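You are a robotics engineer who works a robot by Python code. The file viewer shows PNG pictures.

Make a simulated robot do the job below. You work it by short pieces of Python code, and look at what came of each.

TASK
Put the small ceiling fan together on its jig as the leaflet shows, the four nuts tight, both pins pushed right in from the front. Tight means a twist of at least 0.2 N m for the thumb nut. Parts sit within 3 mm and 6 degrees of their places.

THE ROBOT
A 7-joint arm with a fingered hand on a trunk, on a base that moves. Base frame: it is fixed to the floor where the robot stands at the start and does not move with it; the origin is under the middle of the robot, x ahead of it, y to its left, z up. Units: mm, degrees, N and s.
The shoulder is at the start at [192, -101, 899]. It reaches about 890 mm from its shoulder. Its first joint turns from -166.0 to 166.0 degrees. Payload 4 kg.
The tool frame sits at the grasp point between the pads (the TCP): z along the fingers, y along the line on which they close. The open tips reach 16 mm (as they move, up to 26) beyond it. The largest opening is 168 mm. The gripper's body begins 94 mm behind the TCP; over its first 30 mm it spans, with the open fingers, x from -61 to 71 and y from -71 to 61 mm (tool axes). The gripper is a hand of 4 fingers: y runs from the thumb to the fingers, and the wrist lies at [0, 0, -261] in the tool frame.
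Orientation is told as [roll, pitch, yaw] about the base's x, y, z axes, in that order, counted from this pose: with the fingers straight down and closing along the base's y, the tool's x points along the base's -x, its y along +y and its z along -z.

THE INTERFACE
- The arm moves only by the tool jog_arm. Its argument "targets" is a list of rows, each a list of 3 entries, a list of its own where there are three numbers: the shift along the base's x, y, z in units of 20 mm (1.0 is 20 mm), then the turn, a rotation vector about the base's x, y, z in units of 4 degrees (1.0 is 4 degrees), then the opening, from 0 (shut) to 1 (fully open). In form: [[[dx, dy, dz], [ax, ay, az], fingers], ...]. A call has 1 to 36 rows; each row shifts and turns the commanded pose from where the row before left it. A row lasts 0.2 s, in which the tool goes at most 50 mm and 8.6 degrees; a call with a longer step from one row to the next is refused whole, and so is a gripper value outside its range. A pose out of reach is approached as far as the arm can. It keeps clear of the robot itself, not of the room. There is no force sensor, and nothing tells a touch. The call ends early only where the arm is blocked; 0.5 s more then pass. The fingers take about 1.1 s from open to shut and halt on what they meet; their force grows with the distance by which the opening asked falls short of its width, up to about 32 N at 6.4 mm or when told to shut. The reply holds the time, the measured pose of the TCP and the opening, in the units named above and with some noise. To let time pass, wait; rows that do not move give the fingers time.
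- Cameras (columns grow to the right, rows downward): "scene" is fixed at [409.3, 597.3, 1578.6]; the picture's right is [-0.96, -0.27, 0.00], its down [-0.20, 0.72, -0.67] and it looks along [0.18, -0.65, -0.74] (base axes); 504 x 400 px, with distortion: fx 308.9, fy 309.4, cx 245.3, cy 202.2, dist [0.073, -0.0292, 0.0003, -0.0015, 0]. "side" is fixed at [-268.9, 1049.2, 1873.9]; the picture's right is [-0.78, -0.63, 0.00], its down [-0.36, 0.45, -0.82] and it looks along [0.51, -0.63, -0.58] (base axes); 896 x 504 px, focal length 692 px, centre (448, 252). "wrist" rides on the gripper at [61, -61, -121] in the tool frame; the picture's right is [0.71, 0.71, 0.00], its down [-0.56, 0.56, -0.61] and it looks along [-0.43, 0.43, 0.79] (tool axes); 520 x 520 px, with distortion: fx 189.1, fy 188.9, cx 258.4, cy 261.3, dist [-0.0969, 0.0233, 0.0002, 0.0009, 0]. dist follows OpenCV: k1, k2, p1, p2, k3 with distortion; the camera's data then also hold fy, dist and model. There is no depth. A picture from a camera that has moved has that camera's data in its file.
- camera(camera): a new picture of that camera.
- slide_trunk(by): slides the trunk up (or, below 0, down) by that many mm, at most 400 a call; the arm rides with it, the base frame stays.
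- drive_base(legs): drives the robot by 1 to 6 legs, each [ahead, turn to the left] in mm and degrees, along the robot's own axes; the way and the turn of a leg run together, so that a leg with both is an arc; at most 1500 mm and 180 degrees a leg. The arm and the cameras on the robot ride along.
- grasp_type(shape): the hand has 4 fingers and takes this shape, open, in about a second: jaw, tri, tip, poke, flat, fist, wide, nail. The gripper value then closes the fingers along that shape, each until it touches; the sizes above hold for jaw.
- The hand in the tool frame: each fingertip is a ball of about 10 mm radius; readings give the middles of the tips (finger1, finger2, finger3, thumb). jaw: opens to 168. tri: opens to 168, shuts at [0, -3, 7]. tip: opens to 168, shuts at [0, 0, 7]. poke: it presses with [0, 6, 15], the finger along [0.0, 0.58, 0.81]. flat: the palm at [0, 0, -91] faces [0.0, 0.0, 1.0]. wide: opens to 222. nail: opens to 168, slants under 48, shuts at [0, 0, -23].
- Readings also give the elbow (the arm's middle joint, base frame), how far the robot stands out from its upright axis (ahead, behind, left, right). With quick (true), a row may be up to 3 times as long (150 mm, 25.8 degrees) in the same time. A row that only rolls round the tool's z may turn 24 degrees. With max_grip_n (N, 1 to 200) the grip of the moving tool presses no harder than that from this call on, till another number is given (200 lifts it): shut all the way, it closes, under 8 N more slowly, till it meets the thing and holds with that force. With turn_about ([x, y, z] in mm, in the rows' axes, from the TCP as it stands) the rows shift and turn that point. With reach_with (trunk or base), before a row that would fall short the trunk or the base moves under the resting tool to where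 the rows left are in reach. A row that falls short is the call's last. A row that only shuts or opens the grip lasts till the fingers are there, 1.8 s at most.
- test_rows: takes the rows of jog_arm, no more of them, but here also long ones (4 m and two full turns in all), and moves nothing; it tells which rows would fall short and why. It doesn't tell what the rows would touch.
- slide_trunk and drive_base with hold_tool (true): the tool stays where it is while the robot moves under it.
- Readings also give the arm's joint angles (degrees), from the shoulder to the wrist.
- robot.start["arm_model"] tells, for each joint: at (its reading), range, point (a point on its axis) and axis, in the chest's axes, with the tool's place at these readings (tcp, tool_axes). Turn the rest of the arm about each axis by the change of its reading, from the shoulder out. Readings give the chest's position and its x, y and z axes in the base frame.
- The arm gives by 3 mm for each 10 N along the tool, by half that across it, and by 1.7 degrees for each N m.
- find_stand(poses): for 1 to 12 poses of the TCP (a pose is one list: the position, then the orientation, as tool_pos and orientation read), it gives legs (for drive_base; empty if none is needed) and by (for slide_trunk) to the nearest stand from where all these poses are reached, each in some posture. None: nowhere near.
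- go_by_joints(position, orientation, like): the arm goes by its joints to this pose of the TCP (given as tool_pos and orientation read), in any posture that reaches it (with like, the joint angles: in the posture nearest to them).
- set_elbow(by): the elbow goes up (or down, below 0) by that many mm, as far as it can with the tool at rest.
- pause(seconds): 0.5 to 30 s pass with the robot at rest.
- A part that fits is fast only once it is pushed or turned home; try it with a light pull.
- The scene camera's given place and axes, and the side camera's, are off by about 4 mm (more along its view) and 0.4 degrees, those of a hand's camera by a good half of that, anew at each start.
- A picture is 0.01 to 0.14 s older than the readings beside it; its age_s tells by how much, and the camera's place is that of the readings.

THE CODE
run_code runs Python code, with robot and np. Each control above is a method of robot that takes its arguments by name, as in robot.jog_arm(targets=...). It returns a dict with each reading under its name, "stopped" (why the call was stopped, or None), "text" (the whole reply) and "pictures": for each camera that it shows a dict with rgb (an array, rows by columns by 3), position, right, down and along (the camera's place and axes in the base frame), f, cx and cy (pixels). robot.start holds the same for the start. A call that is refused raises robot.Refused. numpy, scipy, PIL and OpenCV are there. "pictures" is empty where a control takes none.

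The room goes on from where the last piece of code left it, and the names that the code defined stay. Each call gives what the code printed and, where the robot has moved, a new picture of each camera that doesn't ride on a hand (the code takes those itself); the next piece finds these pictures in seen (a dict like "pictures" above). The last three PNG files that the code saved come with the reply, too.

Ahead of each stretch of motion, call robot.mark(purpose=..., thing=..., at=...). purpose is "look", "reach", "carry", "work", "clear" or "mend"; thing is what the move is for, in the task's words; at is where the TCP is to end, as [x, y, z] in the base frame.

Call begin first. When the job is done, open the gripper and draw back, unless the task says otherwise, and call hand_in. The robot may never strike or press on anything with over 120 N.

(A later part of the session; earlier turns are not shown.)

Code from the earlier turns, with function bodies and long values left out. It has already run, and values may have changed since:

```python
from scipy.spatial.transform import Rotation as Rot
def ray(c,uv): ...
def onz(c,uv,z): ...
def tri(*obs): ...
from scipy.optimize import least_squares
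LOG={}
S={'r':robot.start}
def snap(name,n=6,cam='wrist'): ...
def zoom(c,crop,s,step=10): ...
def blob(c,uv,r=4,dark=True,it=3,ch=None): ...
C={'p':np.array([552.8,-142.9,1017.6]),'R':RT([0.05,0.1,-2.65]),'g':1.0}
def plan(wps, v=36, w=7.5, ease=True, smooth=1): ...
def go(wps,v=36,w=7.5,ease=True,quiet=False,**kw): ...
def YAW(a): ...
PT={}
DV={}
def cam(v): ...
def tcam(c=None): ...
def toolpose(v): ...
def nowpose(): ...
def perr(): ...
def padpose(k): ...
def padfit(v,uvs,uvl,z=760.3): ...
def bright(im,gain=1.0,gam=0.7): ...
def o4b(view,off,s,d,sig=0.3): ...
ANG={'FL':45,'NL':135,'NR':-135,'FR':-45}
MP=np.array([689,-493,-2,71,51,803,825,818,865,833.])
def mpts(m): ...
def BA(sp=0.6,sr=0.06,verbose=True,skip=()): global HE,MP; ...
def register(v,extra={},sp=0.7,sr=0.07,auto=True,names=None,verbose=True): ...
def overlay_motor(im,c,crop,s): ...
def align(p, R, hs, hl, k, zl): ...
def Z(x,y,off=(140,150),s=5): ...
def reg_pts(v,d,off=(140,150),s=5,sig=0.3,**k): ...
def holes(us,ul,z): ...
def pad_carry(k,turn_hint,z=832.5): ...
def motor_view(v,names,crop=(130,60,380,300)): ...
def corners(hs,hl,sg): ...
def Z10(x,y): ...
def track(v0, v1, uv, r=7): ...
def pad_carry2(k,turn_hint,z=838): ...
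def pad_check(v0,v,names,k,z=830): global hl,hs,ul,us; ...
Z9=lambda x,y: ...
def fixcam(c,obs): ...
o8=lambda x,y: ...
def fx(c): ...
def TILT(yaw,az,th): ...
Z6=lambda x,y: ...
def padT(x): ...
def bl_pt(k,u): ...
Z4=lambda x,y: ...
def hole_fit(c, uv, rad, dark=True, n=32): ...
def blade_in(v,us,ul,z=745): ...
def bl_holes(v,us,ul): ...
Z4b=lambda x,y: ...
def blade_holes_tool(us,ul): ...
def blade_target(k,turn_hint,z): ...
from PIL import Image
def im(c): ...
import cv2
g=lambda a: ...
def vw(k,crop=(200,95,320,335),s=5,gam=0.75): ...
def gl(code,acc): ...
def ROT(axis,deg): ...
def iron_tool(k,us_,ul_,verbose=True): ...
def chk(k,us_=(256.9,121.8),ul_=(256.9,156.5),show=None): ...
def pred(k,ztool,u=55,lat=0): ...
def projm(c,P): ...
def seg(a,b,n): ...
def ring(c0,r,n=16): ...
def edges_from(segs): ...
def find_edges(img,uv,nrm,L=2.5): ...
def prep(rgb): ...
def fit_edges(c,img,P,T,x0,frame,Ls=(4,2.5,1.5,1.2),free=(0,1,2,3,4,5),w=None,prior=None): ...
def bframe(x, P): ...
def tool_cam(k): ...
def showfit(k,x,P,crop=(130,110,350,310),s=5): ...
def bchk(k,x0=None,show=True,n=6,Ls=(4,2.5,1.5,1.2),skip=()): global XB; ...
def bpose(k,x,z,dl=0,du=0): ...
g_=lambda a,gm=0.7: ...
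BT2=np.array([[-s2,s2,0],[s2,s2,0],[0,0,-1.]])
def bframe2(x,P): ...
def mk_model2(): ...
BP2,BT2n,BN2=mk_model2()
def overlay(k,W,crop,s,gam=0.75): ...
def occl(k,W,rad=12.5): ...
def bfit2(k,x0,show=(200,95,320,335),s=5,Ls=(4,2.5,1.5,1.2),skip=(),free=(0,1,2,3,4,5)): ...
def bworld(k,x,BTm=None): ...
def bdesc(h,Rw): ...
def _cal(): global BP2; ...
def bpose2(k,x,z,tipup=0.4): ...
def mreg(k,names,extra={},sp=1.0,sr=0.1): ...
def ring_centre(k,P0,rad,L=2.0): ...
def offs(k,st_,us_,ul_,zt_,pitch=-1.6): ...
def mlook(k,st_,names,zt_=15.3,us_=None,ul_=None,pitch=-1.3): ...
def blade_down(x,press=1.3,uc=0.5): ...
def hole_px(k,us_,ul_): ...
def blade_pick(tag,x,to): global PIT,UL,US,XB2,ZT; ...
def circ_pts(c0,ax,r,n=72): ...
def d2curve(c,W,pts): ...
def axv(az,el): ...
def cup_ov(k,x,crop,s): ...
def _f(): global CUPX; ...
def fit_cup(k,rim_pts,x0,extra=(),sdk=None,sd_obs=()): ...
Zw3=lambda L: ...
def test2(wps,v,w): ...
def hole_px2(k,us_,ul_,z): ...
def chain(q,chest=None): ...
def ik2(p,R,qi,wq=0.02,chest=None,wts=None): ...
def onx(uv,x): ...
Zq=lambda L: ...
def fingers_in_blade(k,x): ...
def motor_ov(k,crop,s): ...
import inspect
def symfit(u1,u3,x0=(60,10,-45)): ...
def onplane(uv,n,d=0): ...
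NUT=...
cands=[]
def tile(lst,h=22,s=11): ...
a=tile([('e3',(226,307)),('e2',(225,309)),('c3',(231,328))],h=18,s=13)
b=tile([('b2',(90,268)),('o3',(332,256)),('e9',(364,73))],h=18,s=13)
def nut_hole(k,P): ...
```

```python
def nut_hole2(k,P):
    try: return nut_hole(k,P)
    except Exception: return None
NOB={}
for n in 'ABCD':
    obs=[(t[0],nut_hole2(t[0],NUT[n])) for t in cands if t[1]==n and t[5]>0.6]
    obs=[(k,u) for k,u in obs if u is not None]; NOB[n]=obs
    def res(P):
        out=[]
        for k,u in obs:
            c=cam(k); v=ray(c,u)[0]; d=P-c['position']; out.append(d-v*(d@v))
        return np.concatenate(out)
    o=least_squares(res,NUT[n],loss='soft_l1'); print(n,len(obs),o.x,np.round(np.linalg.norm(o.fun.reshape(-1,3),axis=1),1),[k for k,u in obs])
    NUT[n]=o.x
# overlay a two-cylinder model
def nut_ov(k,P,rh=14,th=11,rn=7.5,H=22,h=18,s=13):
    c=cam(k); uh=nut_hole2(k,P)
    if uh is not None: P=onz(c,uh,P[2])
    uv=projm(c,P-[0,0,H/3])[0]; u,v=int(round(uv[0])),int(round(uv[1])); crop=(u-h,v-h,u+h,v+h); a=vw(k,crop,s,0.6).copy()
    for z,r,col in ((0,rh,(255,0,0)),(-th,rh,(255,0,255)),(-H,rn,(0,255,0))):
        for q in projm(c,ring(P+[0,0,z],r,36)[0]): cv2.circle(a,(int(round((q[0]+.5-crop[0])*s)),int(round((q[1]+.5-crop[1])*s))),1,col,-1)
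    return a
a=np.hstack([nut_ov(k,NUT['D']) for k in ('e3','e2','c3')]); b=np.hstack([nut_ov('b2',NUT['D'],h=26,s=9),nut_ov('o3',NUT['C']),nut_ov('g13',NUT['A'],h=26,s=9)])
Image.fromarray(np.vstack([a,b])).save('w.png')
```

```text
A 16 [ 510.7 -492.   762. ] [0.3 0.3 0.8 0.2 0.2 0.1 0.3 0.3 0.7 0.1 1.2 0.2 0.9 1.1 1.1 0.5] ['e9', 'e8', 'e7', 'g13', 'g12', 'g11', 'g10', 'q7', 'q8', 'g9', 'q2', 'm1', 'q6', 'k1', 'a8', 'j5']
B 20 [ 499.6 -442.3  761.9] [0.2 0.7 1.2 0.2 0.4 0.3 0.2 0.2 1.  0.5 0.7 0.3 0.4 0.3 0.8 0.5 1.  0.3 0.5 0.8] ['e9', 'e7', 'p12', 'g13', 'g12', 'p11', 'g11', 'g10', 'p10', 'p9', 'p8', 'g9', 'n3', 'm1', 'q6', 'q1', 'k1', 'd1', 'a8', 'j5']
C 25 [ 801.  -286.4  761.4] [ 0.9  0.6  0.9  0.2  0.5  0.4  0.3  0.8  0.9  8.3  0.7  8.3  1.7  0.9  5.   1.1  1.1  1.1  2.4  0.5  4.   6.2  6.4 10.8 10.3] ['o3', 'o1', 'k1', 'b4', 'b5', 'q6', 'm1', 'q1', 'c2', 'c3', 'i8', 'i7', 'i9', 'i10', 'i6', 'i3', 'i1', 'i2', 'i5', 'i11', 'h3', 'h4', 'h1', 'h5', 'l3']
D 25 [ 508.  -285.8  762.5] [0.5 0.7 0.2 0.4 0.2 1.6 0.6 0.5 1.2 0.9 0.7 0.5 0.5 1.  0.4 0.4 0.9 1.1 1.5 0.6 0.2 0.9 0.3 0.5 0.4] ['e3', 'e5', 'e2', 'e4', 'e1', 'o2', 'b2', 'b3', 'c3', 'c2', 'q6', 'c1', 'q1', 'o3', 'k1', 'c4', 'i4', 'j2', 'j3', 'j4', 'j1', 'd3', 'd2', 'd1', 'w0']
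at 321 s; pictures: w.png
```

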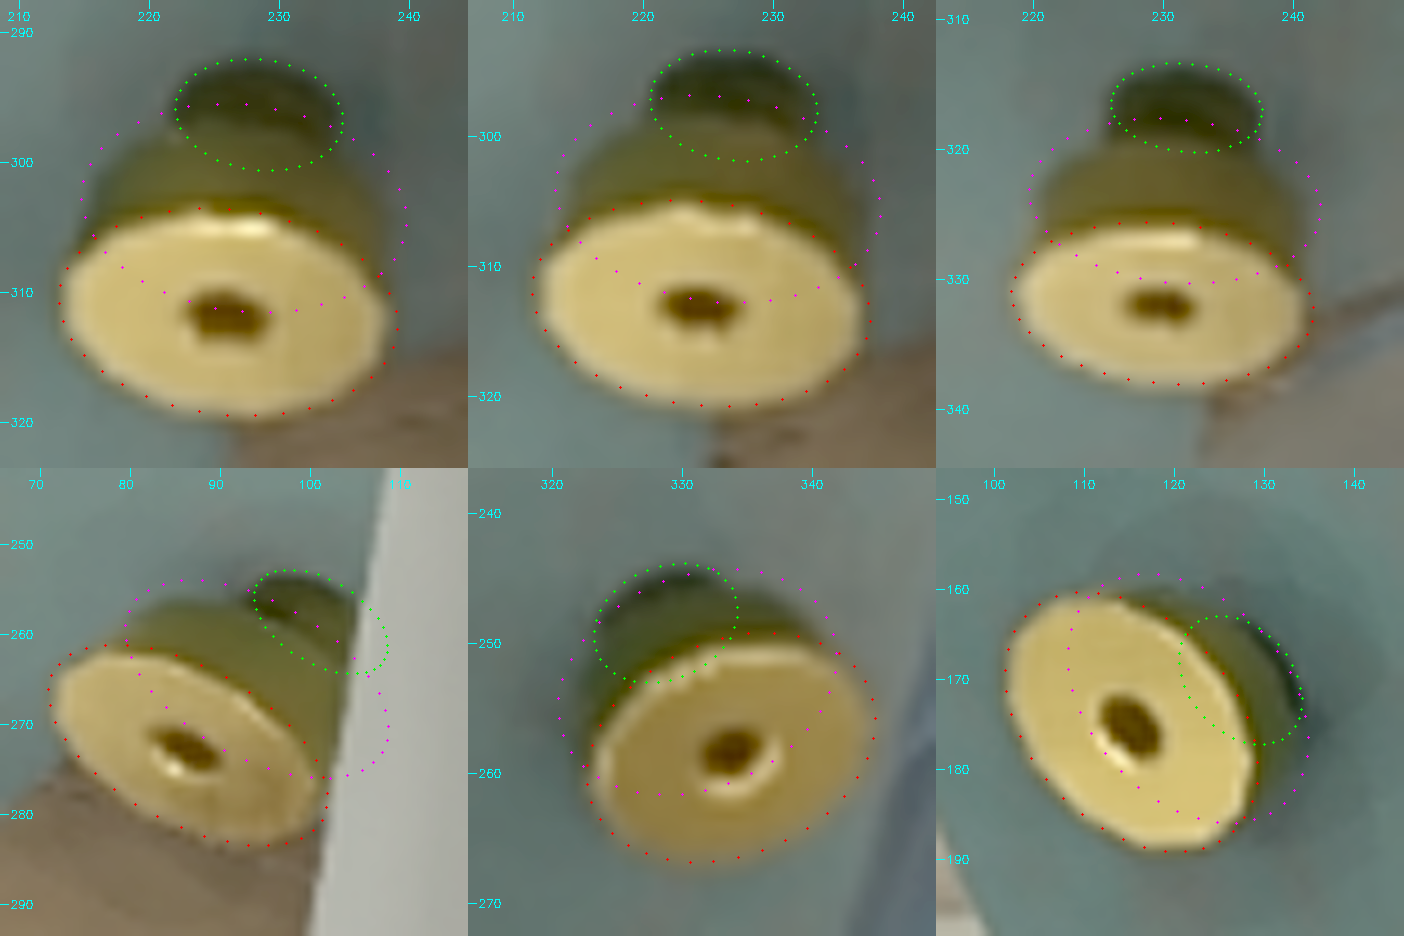

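```python
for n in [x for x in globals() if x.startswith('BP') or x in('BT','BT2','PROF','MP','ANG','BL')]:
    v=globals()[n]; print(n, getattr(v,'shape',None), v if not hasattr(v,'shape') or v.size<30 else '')
print(PT)
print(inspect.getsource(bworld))
np.set_printoptions(linewidth=200)
print(BT2.T if hasattr(BT2,'T') else BT2)
```

```text
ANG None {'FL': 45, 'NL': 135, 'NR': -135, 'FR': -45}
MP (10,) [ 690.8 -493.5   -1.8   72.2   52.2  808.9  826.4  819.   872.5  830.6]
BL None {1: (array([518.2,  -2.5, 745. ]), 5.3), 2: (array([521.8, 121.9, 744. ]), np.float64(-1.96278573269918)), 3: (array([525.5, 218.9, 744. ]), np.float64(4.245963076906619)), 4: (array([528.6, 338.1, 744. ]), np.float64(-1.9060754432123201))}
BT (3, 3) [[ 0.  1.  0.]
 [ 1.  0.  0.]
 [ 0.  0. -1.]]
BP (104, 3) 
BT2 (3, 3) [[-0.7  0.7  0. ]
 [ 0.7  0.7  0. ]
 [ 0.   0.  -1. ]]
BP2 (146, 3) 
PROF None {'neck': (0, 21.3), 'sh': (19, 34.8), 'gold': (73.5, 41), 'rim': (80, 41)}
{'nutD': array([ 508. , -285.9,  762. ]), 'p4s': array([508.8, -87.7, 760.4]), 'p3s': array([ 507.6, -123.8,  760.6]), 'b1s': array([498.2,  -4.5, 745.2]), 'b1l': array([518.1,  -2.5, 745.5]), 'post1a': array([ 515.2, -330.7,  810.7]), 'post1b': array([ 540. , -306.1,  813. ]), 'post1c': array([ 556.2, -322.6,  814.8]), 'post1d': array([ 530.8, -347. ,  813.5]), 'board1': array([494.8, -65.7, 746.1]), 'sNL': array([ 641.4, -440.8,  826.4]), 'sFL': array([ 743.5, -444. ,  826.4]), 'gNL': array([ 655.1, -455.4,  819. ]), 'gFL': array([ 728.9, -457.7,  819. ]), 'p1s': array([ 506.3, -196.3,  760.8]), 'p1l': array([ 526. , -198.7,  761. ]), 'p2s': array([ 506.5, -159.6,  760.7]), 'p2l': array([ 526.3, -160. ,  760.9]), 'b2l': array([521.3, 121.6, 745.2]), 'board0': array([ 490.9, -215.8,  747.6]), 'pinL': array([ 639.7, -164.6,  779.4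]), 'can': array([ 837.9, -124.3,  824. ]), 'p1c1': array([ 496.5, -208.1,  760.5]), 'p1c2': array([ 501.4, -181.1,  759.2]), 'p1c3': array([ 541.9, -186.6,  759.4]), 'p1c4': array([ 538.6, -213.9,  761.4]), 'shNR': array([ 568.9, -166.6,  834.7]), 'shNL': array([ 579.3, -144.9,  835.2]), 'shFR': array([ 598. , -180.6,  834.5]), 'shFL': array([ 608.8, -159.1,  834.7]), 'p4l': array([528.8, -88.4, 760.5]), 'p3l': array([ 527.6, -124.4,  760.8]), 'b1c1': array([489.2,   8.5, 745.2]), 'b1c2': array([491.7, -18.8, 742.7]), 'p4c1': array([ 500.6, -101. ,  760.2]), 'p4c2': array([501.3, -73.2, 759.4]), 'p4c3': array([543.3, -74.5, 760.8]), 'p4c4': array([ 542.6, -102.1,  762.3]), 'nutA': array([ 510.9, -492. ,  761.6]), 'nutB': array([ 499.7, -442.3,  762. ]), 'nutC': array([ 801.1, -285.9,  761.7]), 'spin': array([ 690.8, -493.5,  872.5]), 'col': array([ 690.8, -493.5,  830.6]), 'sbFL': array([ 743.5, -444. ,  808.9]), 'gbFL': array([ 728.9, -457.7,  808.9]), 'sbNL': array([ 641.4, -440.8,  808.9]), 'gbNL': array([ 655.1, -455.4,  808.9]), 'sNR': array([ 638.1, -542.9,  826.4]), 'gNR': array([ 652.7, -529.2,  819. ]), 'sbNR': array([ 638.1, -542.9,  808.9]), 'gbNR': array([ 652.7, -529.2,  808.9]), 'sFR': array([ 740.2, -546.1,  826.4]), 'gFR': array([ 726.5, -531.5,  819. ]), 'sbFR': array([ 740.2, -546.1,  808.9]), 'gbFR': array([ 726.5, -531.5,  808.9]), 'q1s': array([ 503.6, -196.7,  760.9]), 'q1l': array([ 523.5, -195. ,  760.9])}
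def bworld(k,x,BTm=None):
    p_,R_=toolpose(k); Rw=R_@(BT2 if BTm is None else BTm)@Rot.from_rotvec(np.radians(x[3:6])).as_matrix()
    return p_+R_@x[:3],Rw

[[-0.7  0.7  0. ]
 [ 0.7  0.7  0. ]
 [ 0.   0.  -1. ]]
at 321 s; pictures: none, as the robot has not moved
```

```python
snap('sc1',n=12,cam='scene'); snap('sd1',n=12,cam='side')
Image.fromarray(zoom(LOG['sc1'],(170,90,320,215),7)).save('w.png')
Image.fromarray(zoom(LOG['sd1'],(390,140,630,290),5)).save('w2.png')
Image.fromarray(vw('q6',(0,0,520,400),2)).save('w3.png')
```

```text
at 321 s; pictures: w.png, w2.png, w3.png
```

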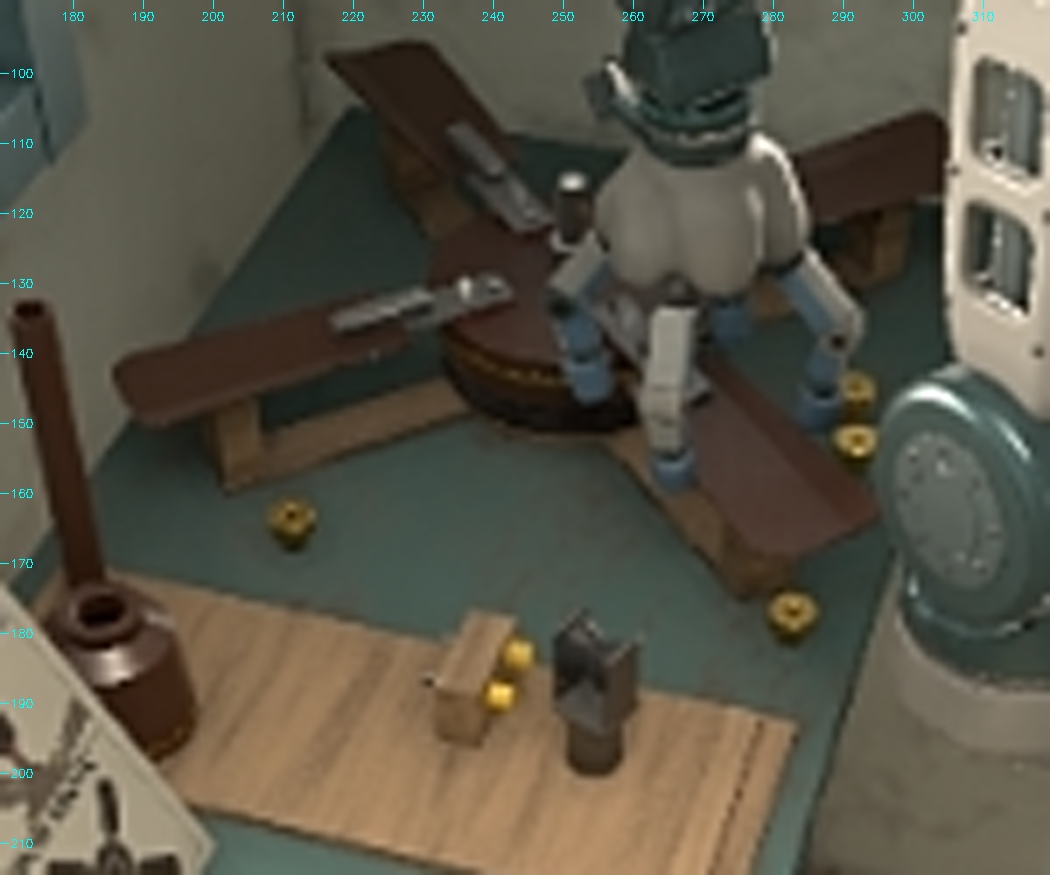

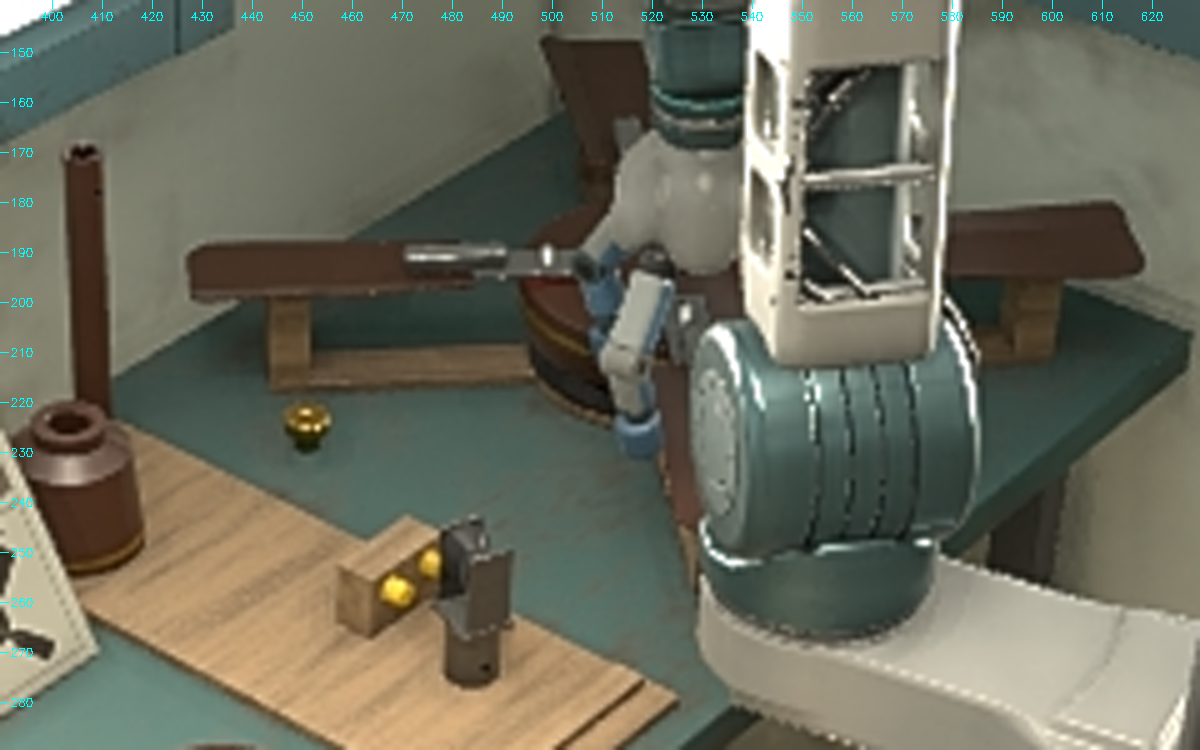

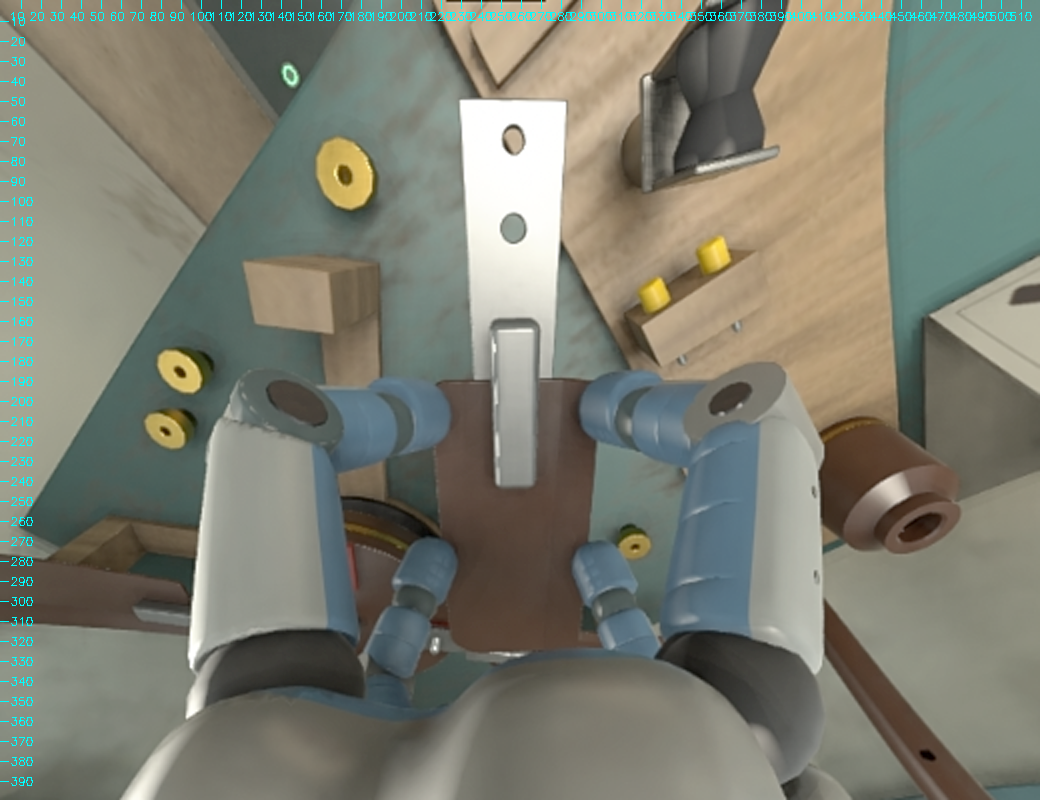

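```python
np.set_printoptions(linewidth=220)
print(np.unique(np.round(BP2[:,2],1)))
for z in np.unique(np.round(BP2[:,2],1)):
    m=np.abs(BP2[:,2]-z)<0.06; print(z,m.sum(),BP2[m].min(0),BP2[m].max(0))
mreg('q11',[],extra={'sNL':(257.6,113.8),'gNL':(257.2,67.9)})
c=cam('q11')
def bl(P,st='NL'):
    an=np.radians(ANG[st]+MP[2]); e=np.array([np.cos(an),np.sin(an),0]); l=np.array([-e[1],e[0],0]); d=P-np.r_[MP[:2],0]
    return np.array([d@e,d@l,d[2]])
for nm,uv,z in [('rib base near L',(245.8,161),814.5),('rib base near R',(270,161),814.5),('rib top near L',(248.5,165),824.5),('rib top near R',(268,165.5),824.5),('rib top far L',(248,243),824.5),('rib top far R',(267.5,243),824.5),
  ('paddle root L',(215.5,197),817),('paddle root R',(301,197),817),('mid L',(220,260),817),('mid R',(296,260),817),('tip L',(224.5,315),817),('tip R',(291,315),817),('tip end',(240,324.7),817)]:
    print(nm,bl(onz(c,uv,z)))
for n in 'ABCD': print(n,{st:bl(NUT[n],st)[:2] for st in ANG})
for n in ['post1a','post1b','post1c','post1d']: print(n,bl(PT[n]))
Image.fromarray(vw('q11',(200,140,320,340),7,0.55)).save('w.png')
```

```text
[0.  4.5 9.7]
0.0 122 [-27.6 -38.7   0. ] [215.5  17.7   0. ]
4.5 20 [52.  31.6  4.5] [190.   38.1   4.5]
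9.7 4 [84.9 -5.   9.7] [84.9  5.   9.7]
reg q11 [0.18, 0.05, -0.01, 0.0, -0.01, 0.01] {'sNL': [-0.2, 0.0], 'gNL': [0.2, -0.0]}
rib base near L [ 98.3  -6.8 814.5]
rib base near R [ 98.4   9.2 814.5]
rib top near L [ 98.8  -5.4 824.5]
rib top near R [ 99.2   6.7 824.5]
rib top far L [156.4  -7.1 824.5]
rib top far R [157.    8.5 824.5]
paddle root L [121.2 -29.  817. ]
paddle root R [122.5  32.8 817. ]
mid L [178.3 -32.3 817. ]
mid R [181.9  36.8 817. ]
tip L [260.6 -37.3 817. ]
tip R [268.6  42.6 817. ]
tip end [282.8 -20.4 817. ]
A {'FL': array([-130.4,  124.3]), 'NL': array([124.3, 130.4]), 'NR': array([ 130.4, -124.3]), 'FR': array([-124.3, -130.4])}
B {'FL': array([-104.5,  168.1]), 'NL': array([168.1, 104.5]), 'NR': array([ 104.5, -168.1]), 'FR': array([-168.1, -104.5])}
C {'FL': array([222. ,  75.6]), 'NL': array([  75.6, -222. ]), 'NR': array([-222. ,  -75.6]), 'FR': array([-75.6, 222. ])}
D {'FL': array([  8.7, 276.5]), 'NL': array([276.5,  -8.7]), 'NR': array([  -8.7, -276.5]), 'FR': array([-276.5,    8.7])}
post1a [238.8  16.8 810.7]
post1b [239.9 -18.2 813. ]
post1c [216.8 -18.7 814.8]
post1d [216.3  16.5 813.5]
at 321 s; pictures: w.png
```

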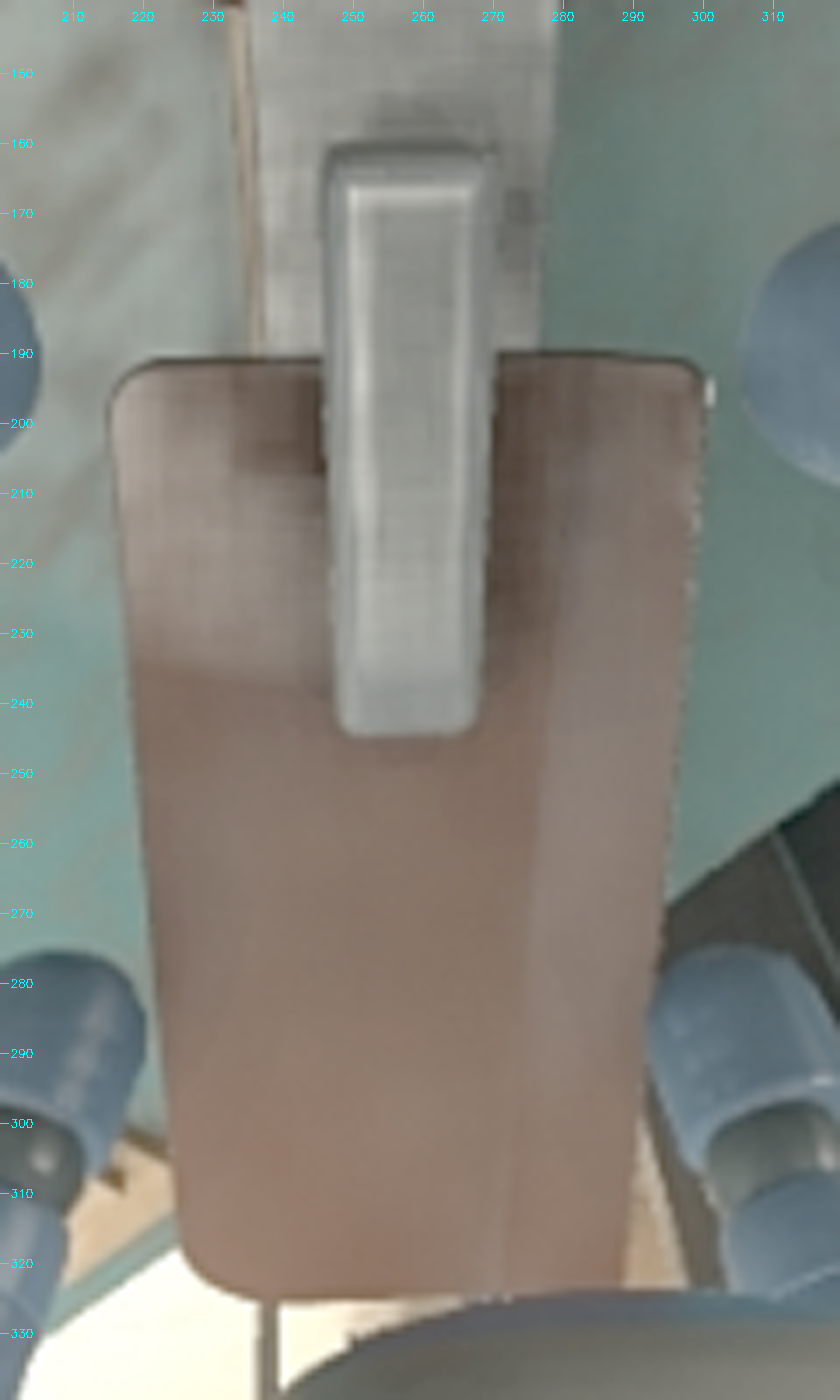

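```python
from scipy.spatial import cKDTree
def _grid(u0,u1,l0,l1,z0,z1,st=3.):
    U=np.linspace(u0,u1,max(2,int(abs(u1-u0)/st)+1));L=np.linspace(l0,l1,max(2,int(abs(l1-l0)/st)+1));Z=np.linspace(z0,z1,max(2,int(abs(z1-z0)/st)+1))
    G=np.stack(np.meshgrid(U,L,Z,indexing='ij'),-1); m=np.zeros(G.shape[:3],bool); m[[0,-1]]=True; m[:,[0,-1]]=True; m[:,:,[0,-1]]=True
    return G[m]
def _cyl(cx,cy,r,z0,z1,st=2.5,cap=True):
    out=[]
    for z in np.linspace(z0,z1,max(2,int((z1-z0)/st)+1)): out.append(ring((cx,cy,z),r,max(8,int(2*np.pi*r/st)))[0])
    if cap:
        for rr in np.arange(0.5,r,st): out.append(ring((cx,cy,z1),rr,max(4,int(2*np.pi*rr/st)))[0])
    return np.vstack(out)
def b2w(P,st):
    an=np.radians(ANG[st]+MP[2]); e=np.array([np.cos(an),np.sin(an)]); l=np.array([-e[1],e[0]])
    return np.c_[MP[:2]+P[:,:1]*e+P[:,1:2]*l,P[:,2]]
ENV={}
pp=[]
for u in np.arange(118,288.1,2.):
    hw=31+7.7*(u-118)/170
    if u>280: hw-=8-np.sqrt(max(64-(u-280)**2,0))
    for l in np.linspace(-hw,hw,36):
        dz=max(0,(l-0.45*hw)/(0.55*hw))*4.5
        pp+= [[u,l,815+dz],[u,l,812+dz]]
pp=np.array(pp)
for st in ANG:
    ENV['blade'+st]=b2w(np.vstack([pp,_grid(44,118,-13,13,812,814.5)]),st)
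    ENV['rib'+st]=b2w(np.vstack([_grid(98.3,157,-8,8,815,822.5,2),_grid(100,156,-6.3,6.3,822.5,824.5,2)]),st)
    ENV['post'+st]=b2w(np.vstack([_grid(216,240,-18,18,741,812),_grid(80,216,-15,15,741,752)]),st)
ENV['motor']=_cyl(MP[0],MP[1],87,760,808.5,4); ENV['spindle']=np.vstack([_cyl(MP[0],MP[1],8,831,872.5,1.5),_cyl(MP[0],MP[1],13,809,831)])
for n in 'ABCD': ENV['nut'+n]=np.vstack([_cyl(*NUT[n][:2],13.8,752,762,2),_cyl(*NUT[n][:2],7.5,741,752,2,False)])
ENV['rod']=_cyl(882,-190,11,746,952); ENV['canL']=np.vstack([_cyl(836.4,-122.6,40,746,795,4,False),_cyl(836.4,-122.6,34,795,808,4),_cyl(836.4,-122.6,21,808,827)])
ENV['canU']=_cyl(569,68,41,741,821,4); ENV['shackle']=np.vstack([_cyl(589,-163,26,785,834,3),_cyl(589,-163,15,746,785)])
ENV['block']=_grid(645,669,-212,-150,746,790)
TREE={}
def retree():
    TREE.clear(); TREE.update({k:cKDTree(v) for k,v in ENV.items()})
retree()
KN_R=[10,24.5,30,44,63,94]; KN_X=[54,60.1,63,69,78,88]
def fing(rt,zt_=7.):
    kr=np.interp(rt,KN_R,KN_X); kz=-92+np.sqrt(53.5**2-(kr-44)**2); return (rt,zt_),(kr,kz)
def hand_sph(w,shape='jaw',squeeze=False):
    S_=[];N=[]
    for nm,d in (('f1',(1,0)),('f2',(0,1)),('f3',(-1,0)),('th',(0,-1))):
        if shape=='tip' and nm in('f1','f3'): tp,kn=((100,4),(75,-48.5)) if squeeze else ((124,-12),(83,-55))
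        else: tp,kn=fing(w/2+9.5)
        pts=[(tp[0]+(kn[0]-tp[0])*t,tp[1]+(kn[1]-tp[1])*t,9.7) for t in np.linspace(0,0.9,10)]+[(kn[0],kn[1],12)]+[(kn[0]+(44-kn[0])*t,kn[1]+(-92-kn[1])*t,11.5) for t in np.linspace(.12,1,9)]+[(tp[0],tp[1]+9,3.5)]
        for r,z,ra in pts: S_.append([r*d[0],r*d[1],z,ra]); N.append(nm)
    for z in (-103,-120,-135):
        for a in np.radians(np.arange(0,360,20)): S_.append([45*np.cos(a),45*np.sin(a),z,12]); N.append('palm')
    for r in (0,15,30):
        for a in np.radians(np.arange(0,360,45)): S_.append([r*np.cos(a),r*np.sin(a),-103,12]); N.append('palm')
    S_.append([63,-63,-126,20]); N.append('cam')
    for z in np.arange(-160,-300,-20): S_.append([0,0,z,50]); N.append('wrist')
    return np.array(S_),N
def clear(p,R,w,shape='jaw',squeeze=False,skip=(),top=4,table=True):
    S_,N=hand_sph(w,shape,squeeze); W=np.asarray(p)+S_[:,:3]@R.T; out=[]
    for k,t in TREE.items():
        if k in skip: continue
        d=t.query(W)[0]-S_[:,3]; i=d.argmin(); out.append((round(float(d[i]),1),k,N[i]))
    if table:
        dx=np.clip(477-W[:,0],0,None); zt0=np.where((W[:,1]>-218)&(W[:,1]<-65)&(W[:,0]>490),746,741); d=np.where(dx>0,np.hypot(dx,np.clip(W[:,2]-zt0,0,None)),W[:,2]-zt0)-S_[:,3]; i=d.argmin(); out.append((round(float(d[i]),1),'table',N[i]))
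    return sorted(out)[:top]
def clear_path(wps,v=36,w=7.5,shape='jaw',squeeze=False,skip=(),top=4):
    rows,seq=plan(wps,v,w); best={}
    prev=(C['p'],C['R'],C['g'])
    for j,(p,R,g) in enumerate(seq):
        for t in (0.5,1):
            Rm=Rot.from_rotvec(Rot.from_matrix(R@prev[1].T).as_rotvec()*t).as_matrix()@prev[1]
            for d,k,n in clear(prev[0]+(p-prev[0])*t,Rm,(prev[2]+(g-prev[2])*t)*168 if g>0 else S['r']['grip_width'],shape,squeeze,skip,99):
                if k not in best or d<best[k][0]: best[k]=(d,k,n,j)
        prev=(p,R,g)
    return len(rows),sorted(best.values())[:top]
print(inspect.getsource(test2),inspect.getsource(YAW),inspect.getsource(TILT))
for yaw in (225,237.6,250): print(yaw,clear(np.r_[NUT['A'][:2],765],YAW(yaw),42))
wp=[dict(d=[0,0,40]),dict(p=[570,-400,885],R=YAW(110)),dict(p=[515,-485,870],R=YAW(215),g=42),dict(p=[510.7,-492,830],R=YAW(237.6)),dict(p=[510.7,-492,790])]
print(clear_path(wp,30,8.3)); print(test2(wp,30,8.3))
```

```text
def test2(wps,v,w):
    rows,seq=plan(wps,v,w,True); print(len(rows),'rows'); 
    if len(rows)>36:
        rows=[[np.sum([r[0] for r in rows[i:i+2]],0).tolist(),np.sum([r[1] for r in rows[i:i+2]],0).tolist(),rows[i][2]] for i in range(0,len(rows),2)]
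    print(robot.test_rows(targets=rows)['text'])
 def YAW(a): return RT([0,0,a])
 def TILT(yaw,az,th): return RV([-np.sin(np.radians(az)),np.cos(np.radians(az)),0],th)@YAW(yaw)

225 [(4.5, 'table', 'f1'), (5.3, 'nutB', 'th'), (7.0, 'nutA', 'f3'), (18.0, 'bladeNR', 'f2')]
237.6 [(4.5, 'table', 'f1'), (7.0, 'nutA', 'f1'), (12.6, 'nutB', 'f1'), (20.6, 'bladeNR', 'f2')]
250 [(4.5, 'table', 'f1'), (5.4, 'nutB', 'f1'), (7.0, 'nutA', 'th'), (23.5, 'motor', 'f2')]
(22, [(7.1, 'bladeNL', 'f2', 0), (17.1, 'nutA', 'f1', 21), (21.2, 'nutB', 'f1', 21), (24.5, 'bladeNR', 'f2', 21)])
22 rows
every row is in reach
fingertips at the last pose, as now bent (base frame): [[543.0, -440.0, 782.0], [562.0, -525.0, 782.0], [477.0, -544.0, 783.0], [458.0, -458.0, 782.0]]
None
at 321 s; pictures: scene, side
```

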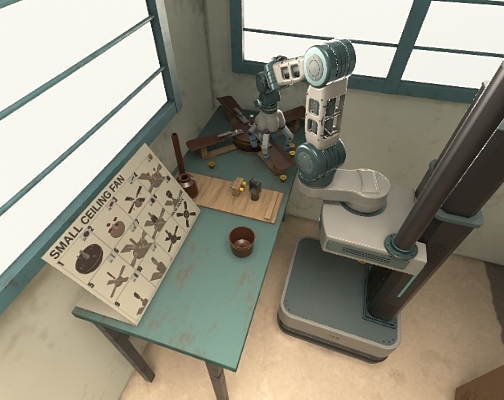

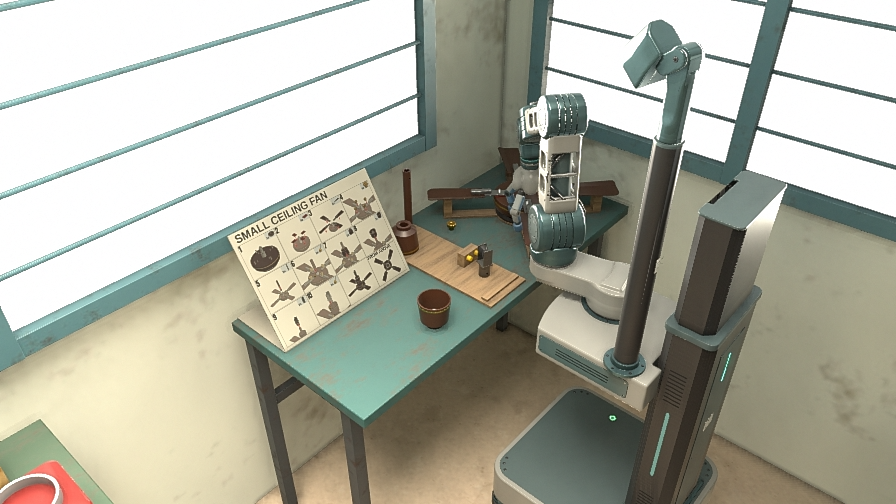

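```python
robot.mark(purpose='reach',thing='thumb nut',at=[511,-492,765])
wp[-1]=dict(p=[510.7,-492,783])
go(wp,30,8.3)
snap('r1',n=8)
def nut_fit(k,z=762.,P0=None,r=13.7,tool=False,tilt=False):
    c=tool_cam(k) if tool else cam(k); img=prep(c['rgb']); P,T_=ring((0,0,0),r,48)
    return c,img
c=cam('r1'); uh=nut_hole2('r1',NUT['A']); print(uh,onz(c,uh,762.))
Image.fromarray(vw('r1',(170,150,350,330),5)).save('w.png')
```

```text
t 325.5 pos [511.1, -491.1, 780.6] ori [-0.1, 0.1, -122.3] err [ 0.4  0.9 -2.4] [0.1 0.  0.1] w 42.2 q [25.9, 29.4, 1.6, 138.6, -0.1, 40.0, -25.6] cz 978.1
[256.7 237.8] [ 510.9 -492.1  762. ]
at 325 s; pictures: scene, side, w.png
```

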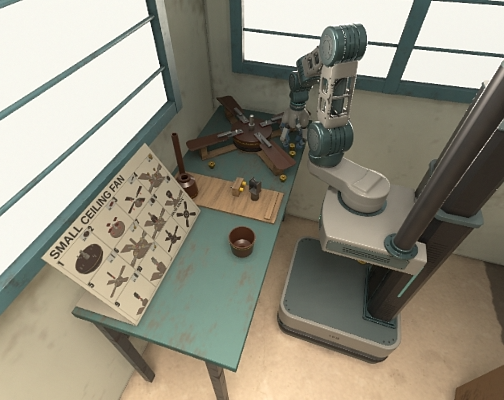

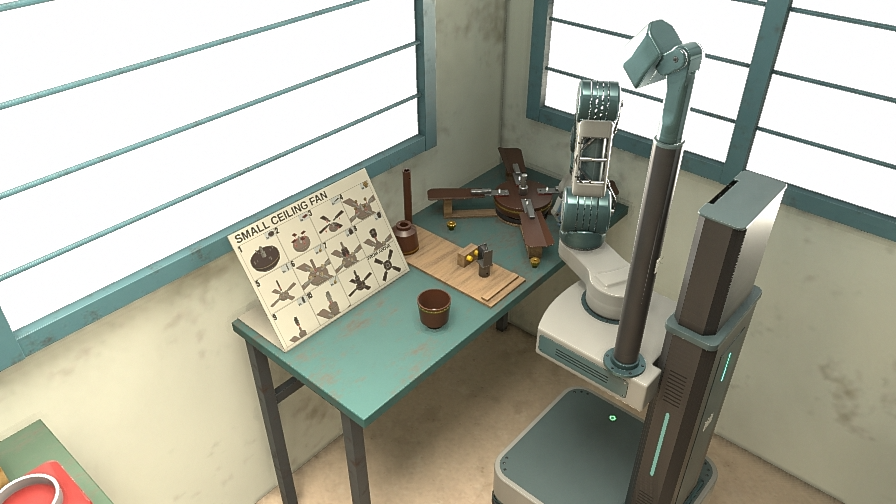

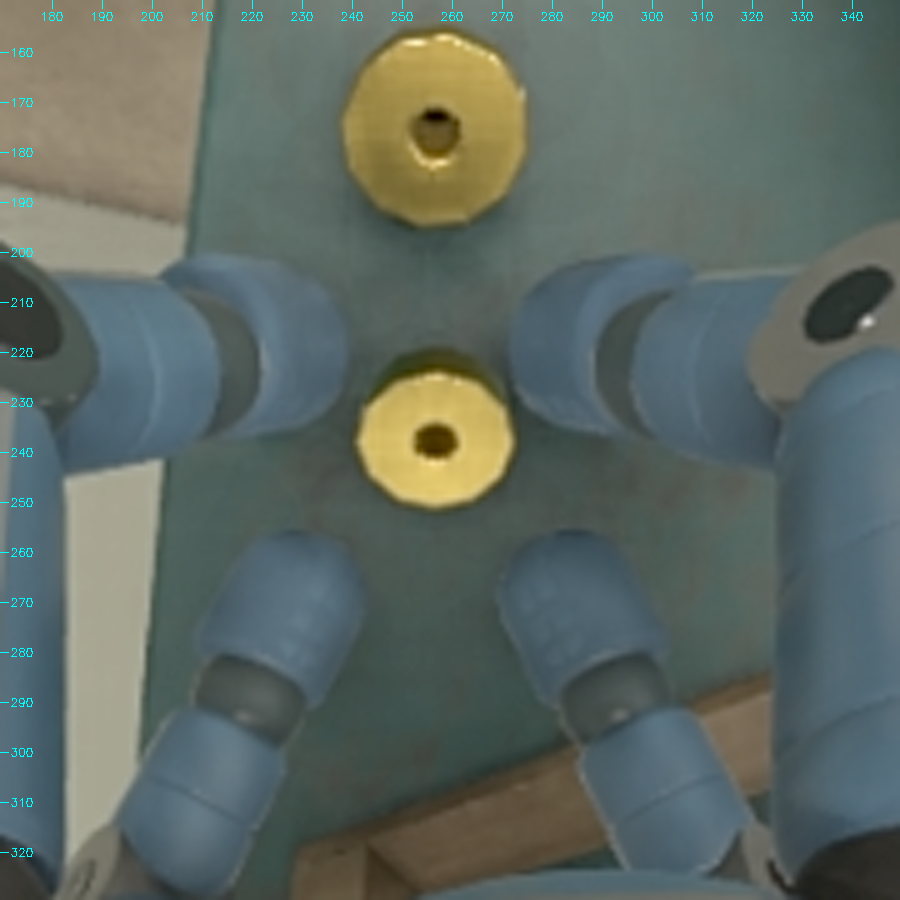

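```python
def nut_in(k,x0=None,r=13.55,free=(0,1,2),show=False):
    """nut top pose in the tool frame: centre xyz, from the outline of the bright top face and its hole"""
    c=tool_cam(k); img=prep(c['rgb']); P,T_=ring((0,0,0),r,48)
    x0=np.array([0,0,3,0,0.]) if x0 is None else np.array(x0,float)
    uh=nut_hole_c(c,x0[:3]); p=onz(c,uh,x0[2]); x0[:3]=p
    fr=lambda x,Q:Q@Rot.from_rotvec(np.radians([x[3],x[4],0])).as_matrix().T+x[:3]
    x,res,sg,nr=fit_edges(c,img,P,T_,x0,fr,Ls=(2.5,1.5,1.2),free=free)
    return x,uh,float(np.median(np.abs(res)))
def nut_hole_c(c,P):
    from scipy import ndimage as ni
    uv=projm(c,P)[0]; u,v=int(round(uv[0])),int(round(uv[1])); h=16
    p=c['rgb'][v-h:v+h+1,u-h:u+h+1].astype(float); g=p[...,1]-0.5*p[...,2]
    top=np.percentile(g,80); m=(g>0.7*top)
    f=ni.binary_fill_holes(m); hole=f&~m
    lab,n=ni.label(hole); i=1+np.argmax([(lab==j+1).sum() for j in range(n)]); hm=ni.binary_dilation(lab==i)
    w=np.clip((0.85*top-g)/(0.45*top),0,1)*hm; yy,xx=np.mgrid[v-h:v+h+1,u-h:u+h+1]
    return np.array([(w*xx).sum()/w.sum(),(w*yy).sum()/w.sum()])
p_,R_=toolpose('r1'); print('expected',R_.T@(NUT['A']-p_)); print(nut_in('r1',[0,0,18.6,0,0]))
go([dict(d=[-0.2,-0.8,-15.5],v=9)],quiet=False)
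snap('r2',n=6); print(nut_in('r2'))
```

```text
expected [ 0.1  0.8 20.3]
(array([-2.2,  3.2, 25. ,  0. ,  0. ]), array([256.7, 237.7]), 0.06304908444700656)
t 326.5 pos [509.2, -491.5, 766.6] ori [0.0, 0.1, -122.3] err [-1.3  1.3 -0.9] [ 0.1 -0.1  0.1] w 42.2 q [26.1, 29.3, 4.4, 139.5, -0.1, 36.2, -25.7] cz 978.1
(array([-1.1,  3.3,  8.4,  0. ,  0. ]), array([257.5, 247.4]), 0.0762218269824509)
at 327 s; pictures: scene, side
```

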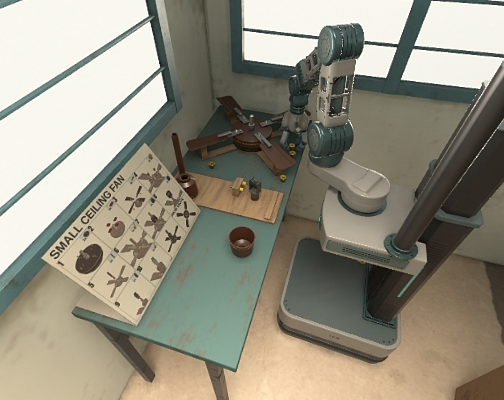

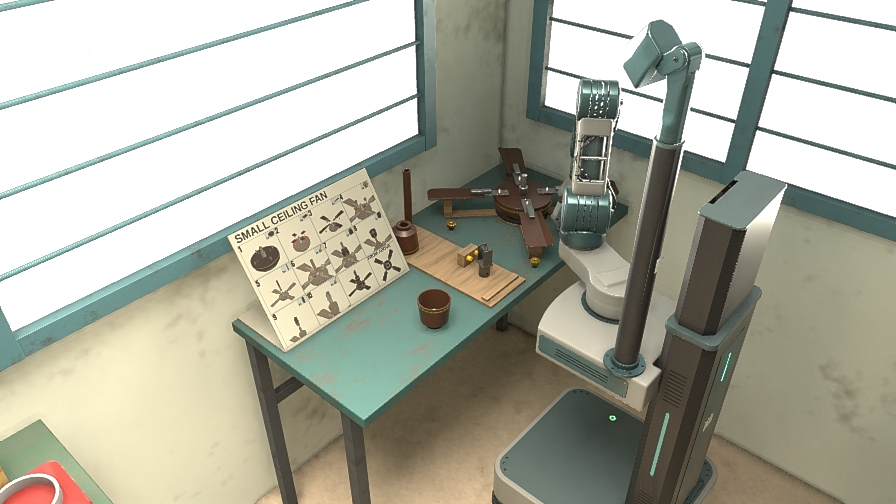

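```python
RN=13.1
print(nut_in('r1',[0,0,18.6,0,0],r=RN),nut_in('r2',r=RN))
go([dict(d=[1.2,0,-1.0],g=34,n=2),dict(d=[0,0,0],g=0,n=1),dict(d=[0,0,0],n=6)],ease=False,max_grip_n=10)
snap('r3',n=6); print(nut_in('r3',r=RN),S['r']['fingertips'])
Image.fromarray(vw('r3',(210,200,300,290),10)).save('w.png')
```

```text
(array([-0.1,  1.2, 20. ,  0. ,  0. ]), array([256.7, 237.7]), 0.06903061973151166) (array([0.9, 1.3, 4.1, 0. , 0. ]), array([257.5, 247.4]), 0.07032445773850787)
t 329.2 pos [510.7, -491.6, 764.9] ori [0.0, 0.1, -122.3] err [-1.   1.2 -1.6] [ 0.1 -0.1  0.1] w 23.1 q [26.0, 29.1, 5.0, 139.1, -0.1, 36.0, -25.5] cz 978.1
(array([-0.6,  0. ,  4.9,  0. ,  0. ]), array([255., 247.]), 0.20701168023966987) [[19.6, 0.6, 6.3], [0.6, 18.8, 7.3], [-18.7, 0.2, 6.5], [-0.4, -21.6, 6.0]]
at 329 s; pictures: scene, side, w.png
```

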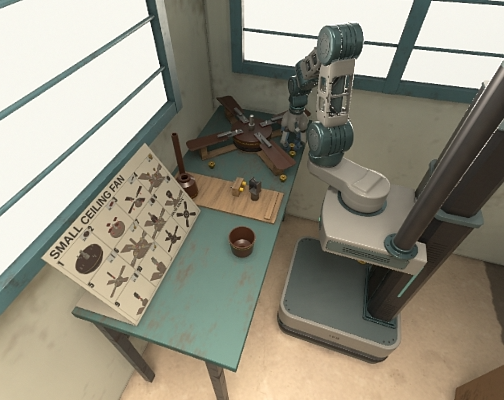

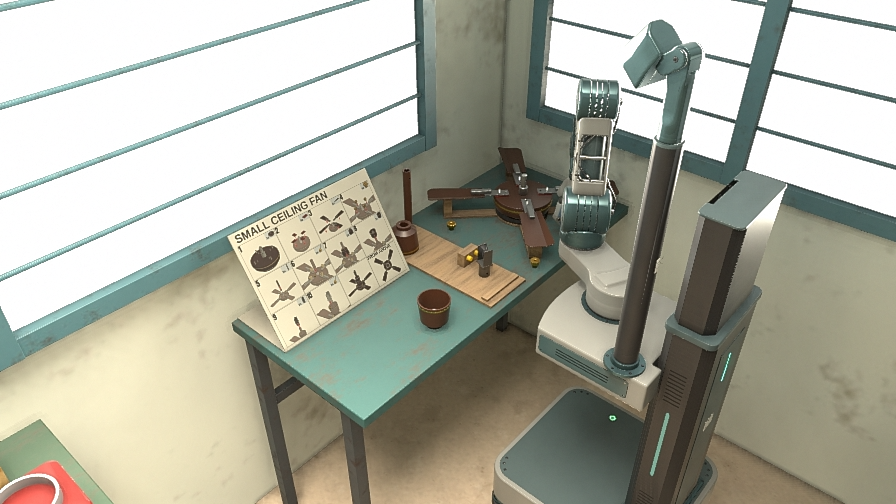

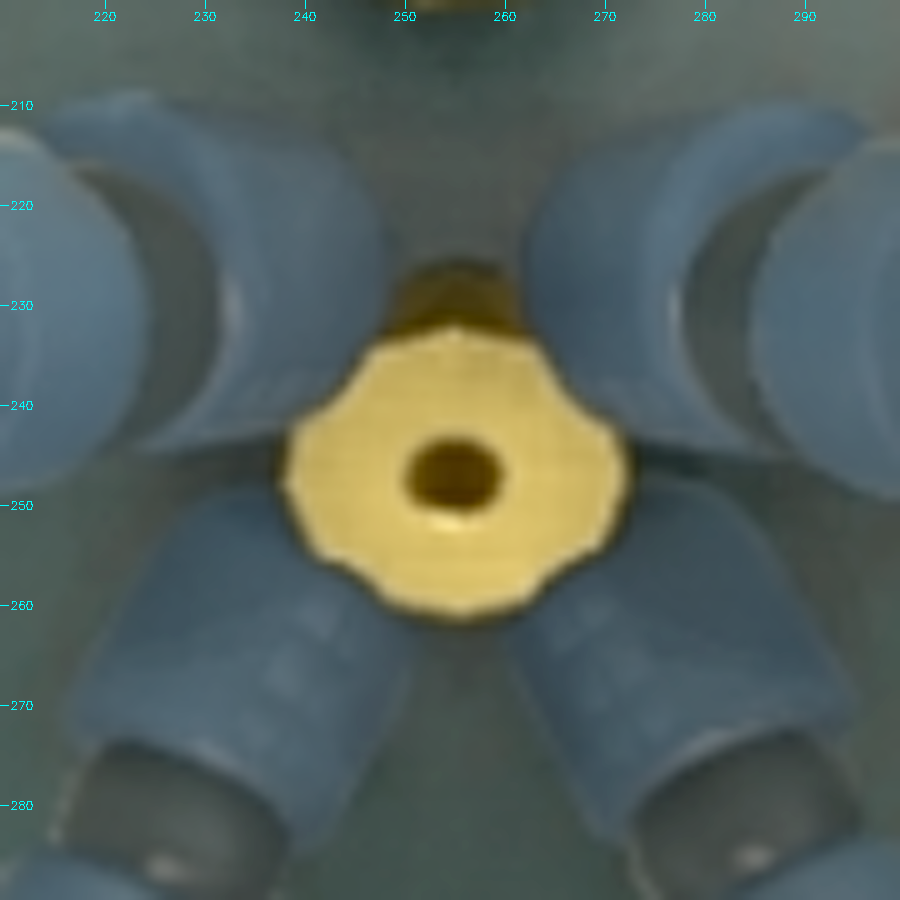

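```python
def nut_in2(k,x0=(0,0,3,0,0),r=RN,free=(0,1,2),arcs=(45,135,225,315),half=17):
    c=tool_cam(k); img=prep(c['rgb'])
    t=np.radians(np.concatenate([np.linspace(a-half,a+half,9) for a in arcs])); P=np.c_[r*np.cos(t),r*np.sin(t),0*t]; T_=np.c_[-np.sin(t),np.cos(t),0*t]
    x0=np.array(x0,float); uh=nut_hole_c(c,x0[:3]); x0[:3]=onz(c,uh,x0[2])
    fr=lambda x,Q:Q@Rot.from_rotvec(np.radians([x[3],x[4],0])).as_matrix().T+x[:3]
    x,res,sg,nr=fit_edges(c,img,P,T_,x0,fr,Ls=(2.,1.5,1.2),free=free)
    return np.round(x,2).tolist(),np.round(uh,2).tolist(),round(float(np.median(np.abs(res))),2)
print(nut_in2('r3'),nut_in2('r3',free=(0,1,2,3,4)))
print(nut_in2('r2'),nut_in2('r2',free=(0,1,2,3,4)))
del ENV['nutA']; retree()
wp=[dict(d=[0,0,22],v=12),dict(p=[515,-493,858],R=YAW(290)),dict(p=[560,-511,874],R=YAW(330)),dict(p=[630,-539.7,874],R=YAW(375)),dict(p=[638.6,-543.7,866],R=YAW(383))]
print(clear_path(wp,26,8.3)); test2(wp,26,8.3)
robot.mark(purpose='carry',thing='thumb nut',at=[638,-543,846])
go(wp,26,8.3,max_grip_n=10)
snap('r4',n=8); DV['r4']=np.zeros(6); print(nut_in2('r4'),nut_in2('r4',free=(0,1,2,3,4)))
Image.fromarray(motor_ov('r4',(170,150,350,330),6)).save('w.png')
```

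```text
([0.22, -0.75, 3.19, 0.0, 0.0], [254.98, 247.04], 0.07) ([-0.05, -0.49, 3.82, -0.64, -0.39], [254.98, 247.04], 0.1)
([0.72, 1.39, 4.44, 0.0, 0.0], [257.49, 247.42], 0.05) ([0.51, 1.6, 4.87, -0.58, -0.38], [257.49, 247.42], 0.06)
(21, [(8.9, 'table', 'f1', 0), (15.3, 'nutB', 'th', 0), (21.5, 'spindle', 'f3', 20), (23.2, 'ribNR', 'f1', 20)])
21 rows
every row is in reach
fingertips at the last pose, as now bent (base frame): [[620.0, -551.0, 859.0], [631.0, -527.0, 859.0], [656.0, -536.0, 860.0], [647.0, -563.0, 859.0]]
t 333.8 pos [638.9, -542.0, 865.4] ori [-0.1, 0.0, 23.0] err [ 0.3  1.7 -0.6] [-0.1 -0.   0. ] w 22.2 q [42.6, -7.4, 14.1, 102.8, 0.1, 63.0, -151.0] cz 978.1
([0.83, -1.17, 1.89, 0.0, 0.0], [255.09, 247.56], 0.08) ([0.67, -1.01, 2.24, -0.32, -0.65], [255.09, 247.56], 0.08)
at 334 s; pictures: scene, side, w.png
```

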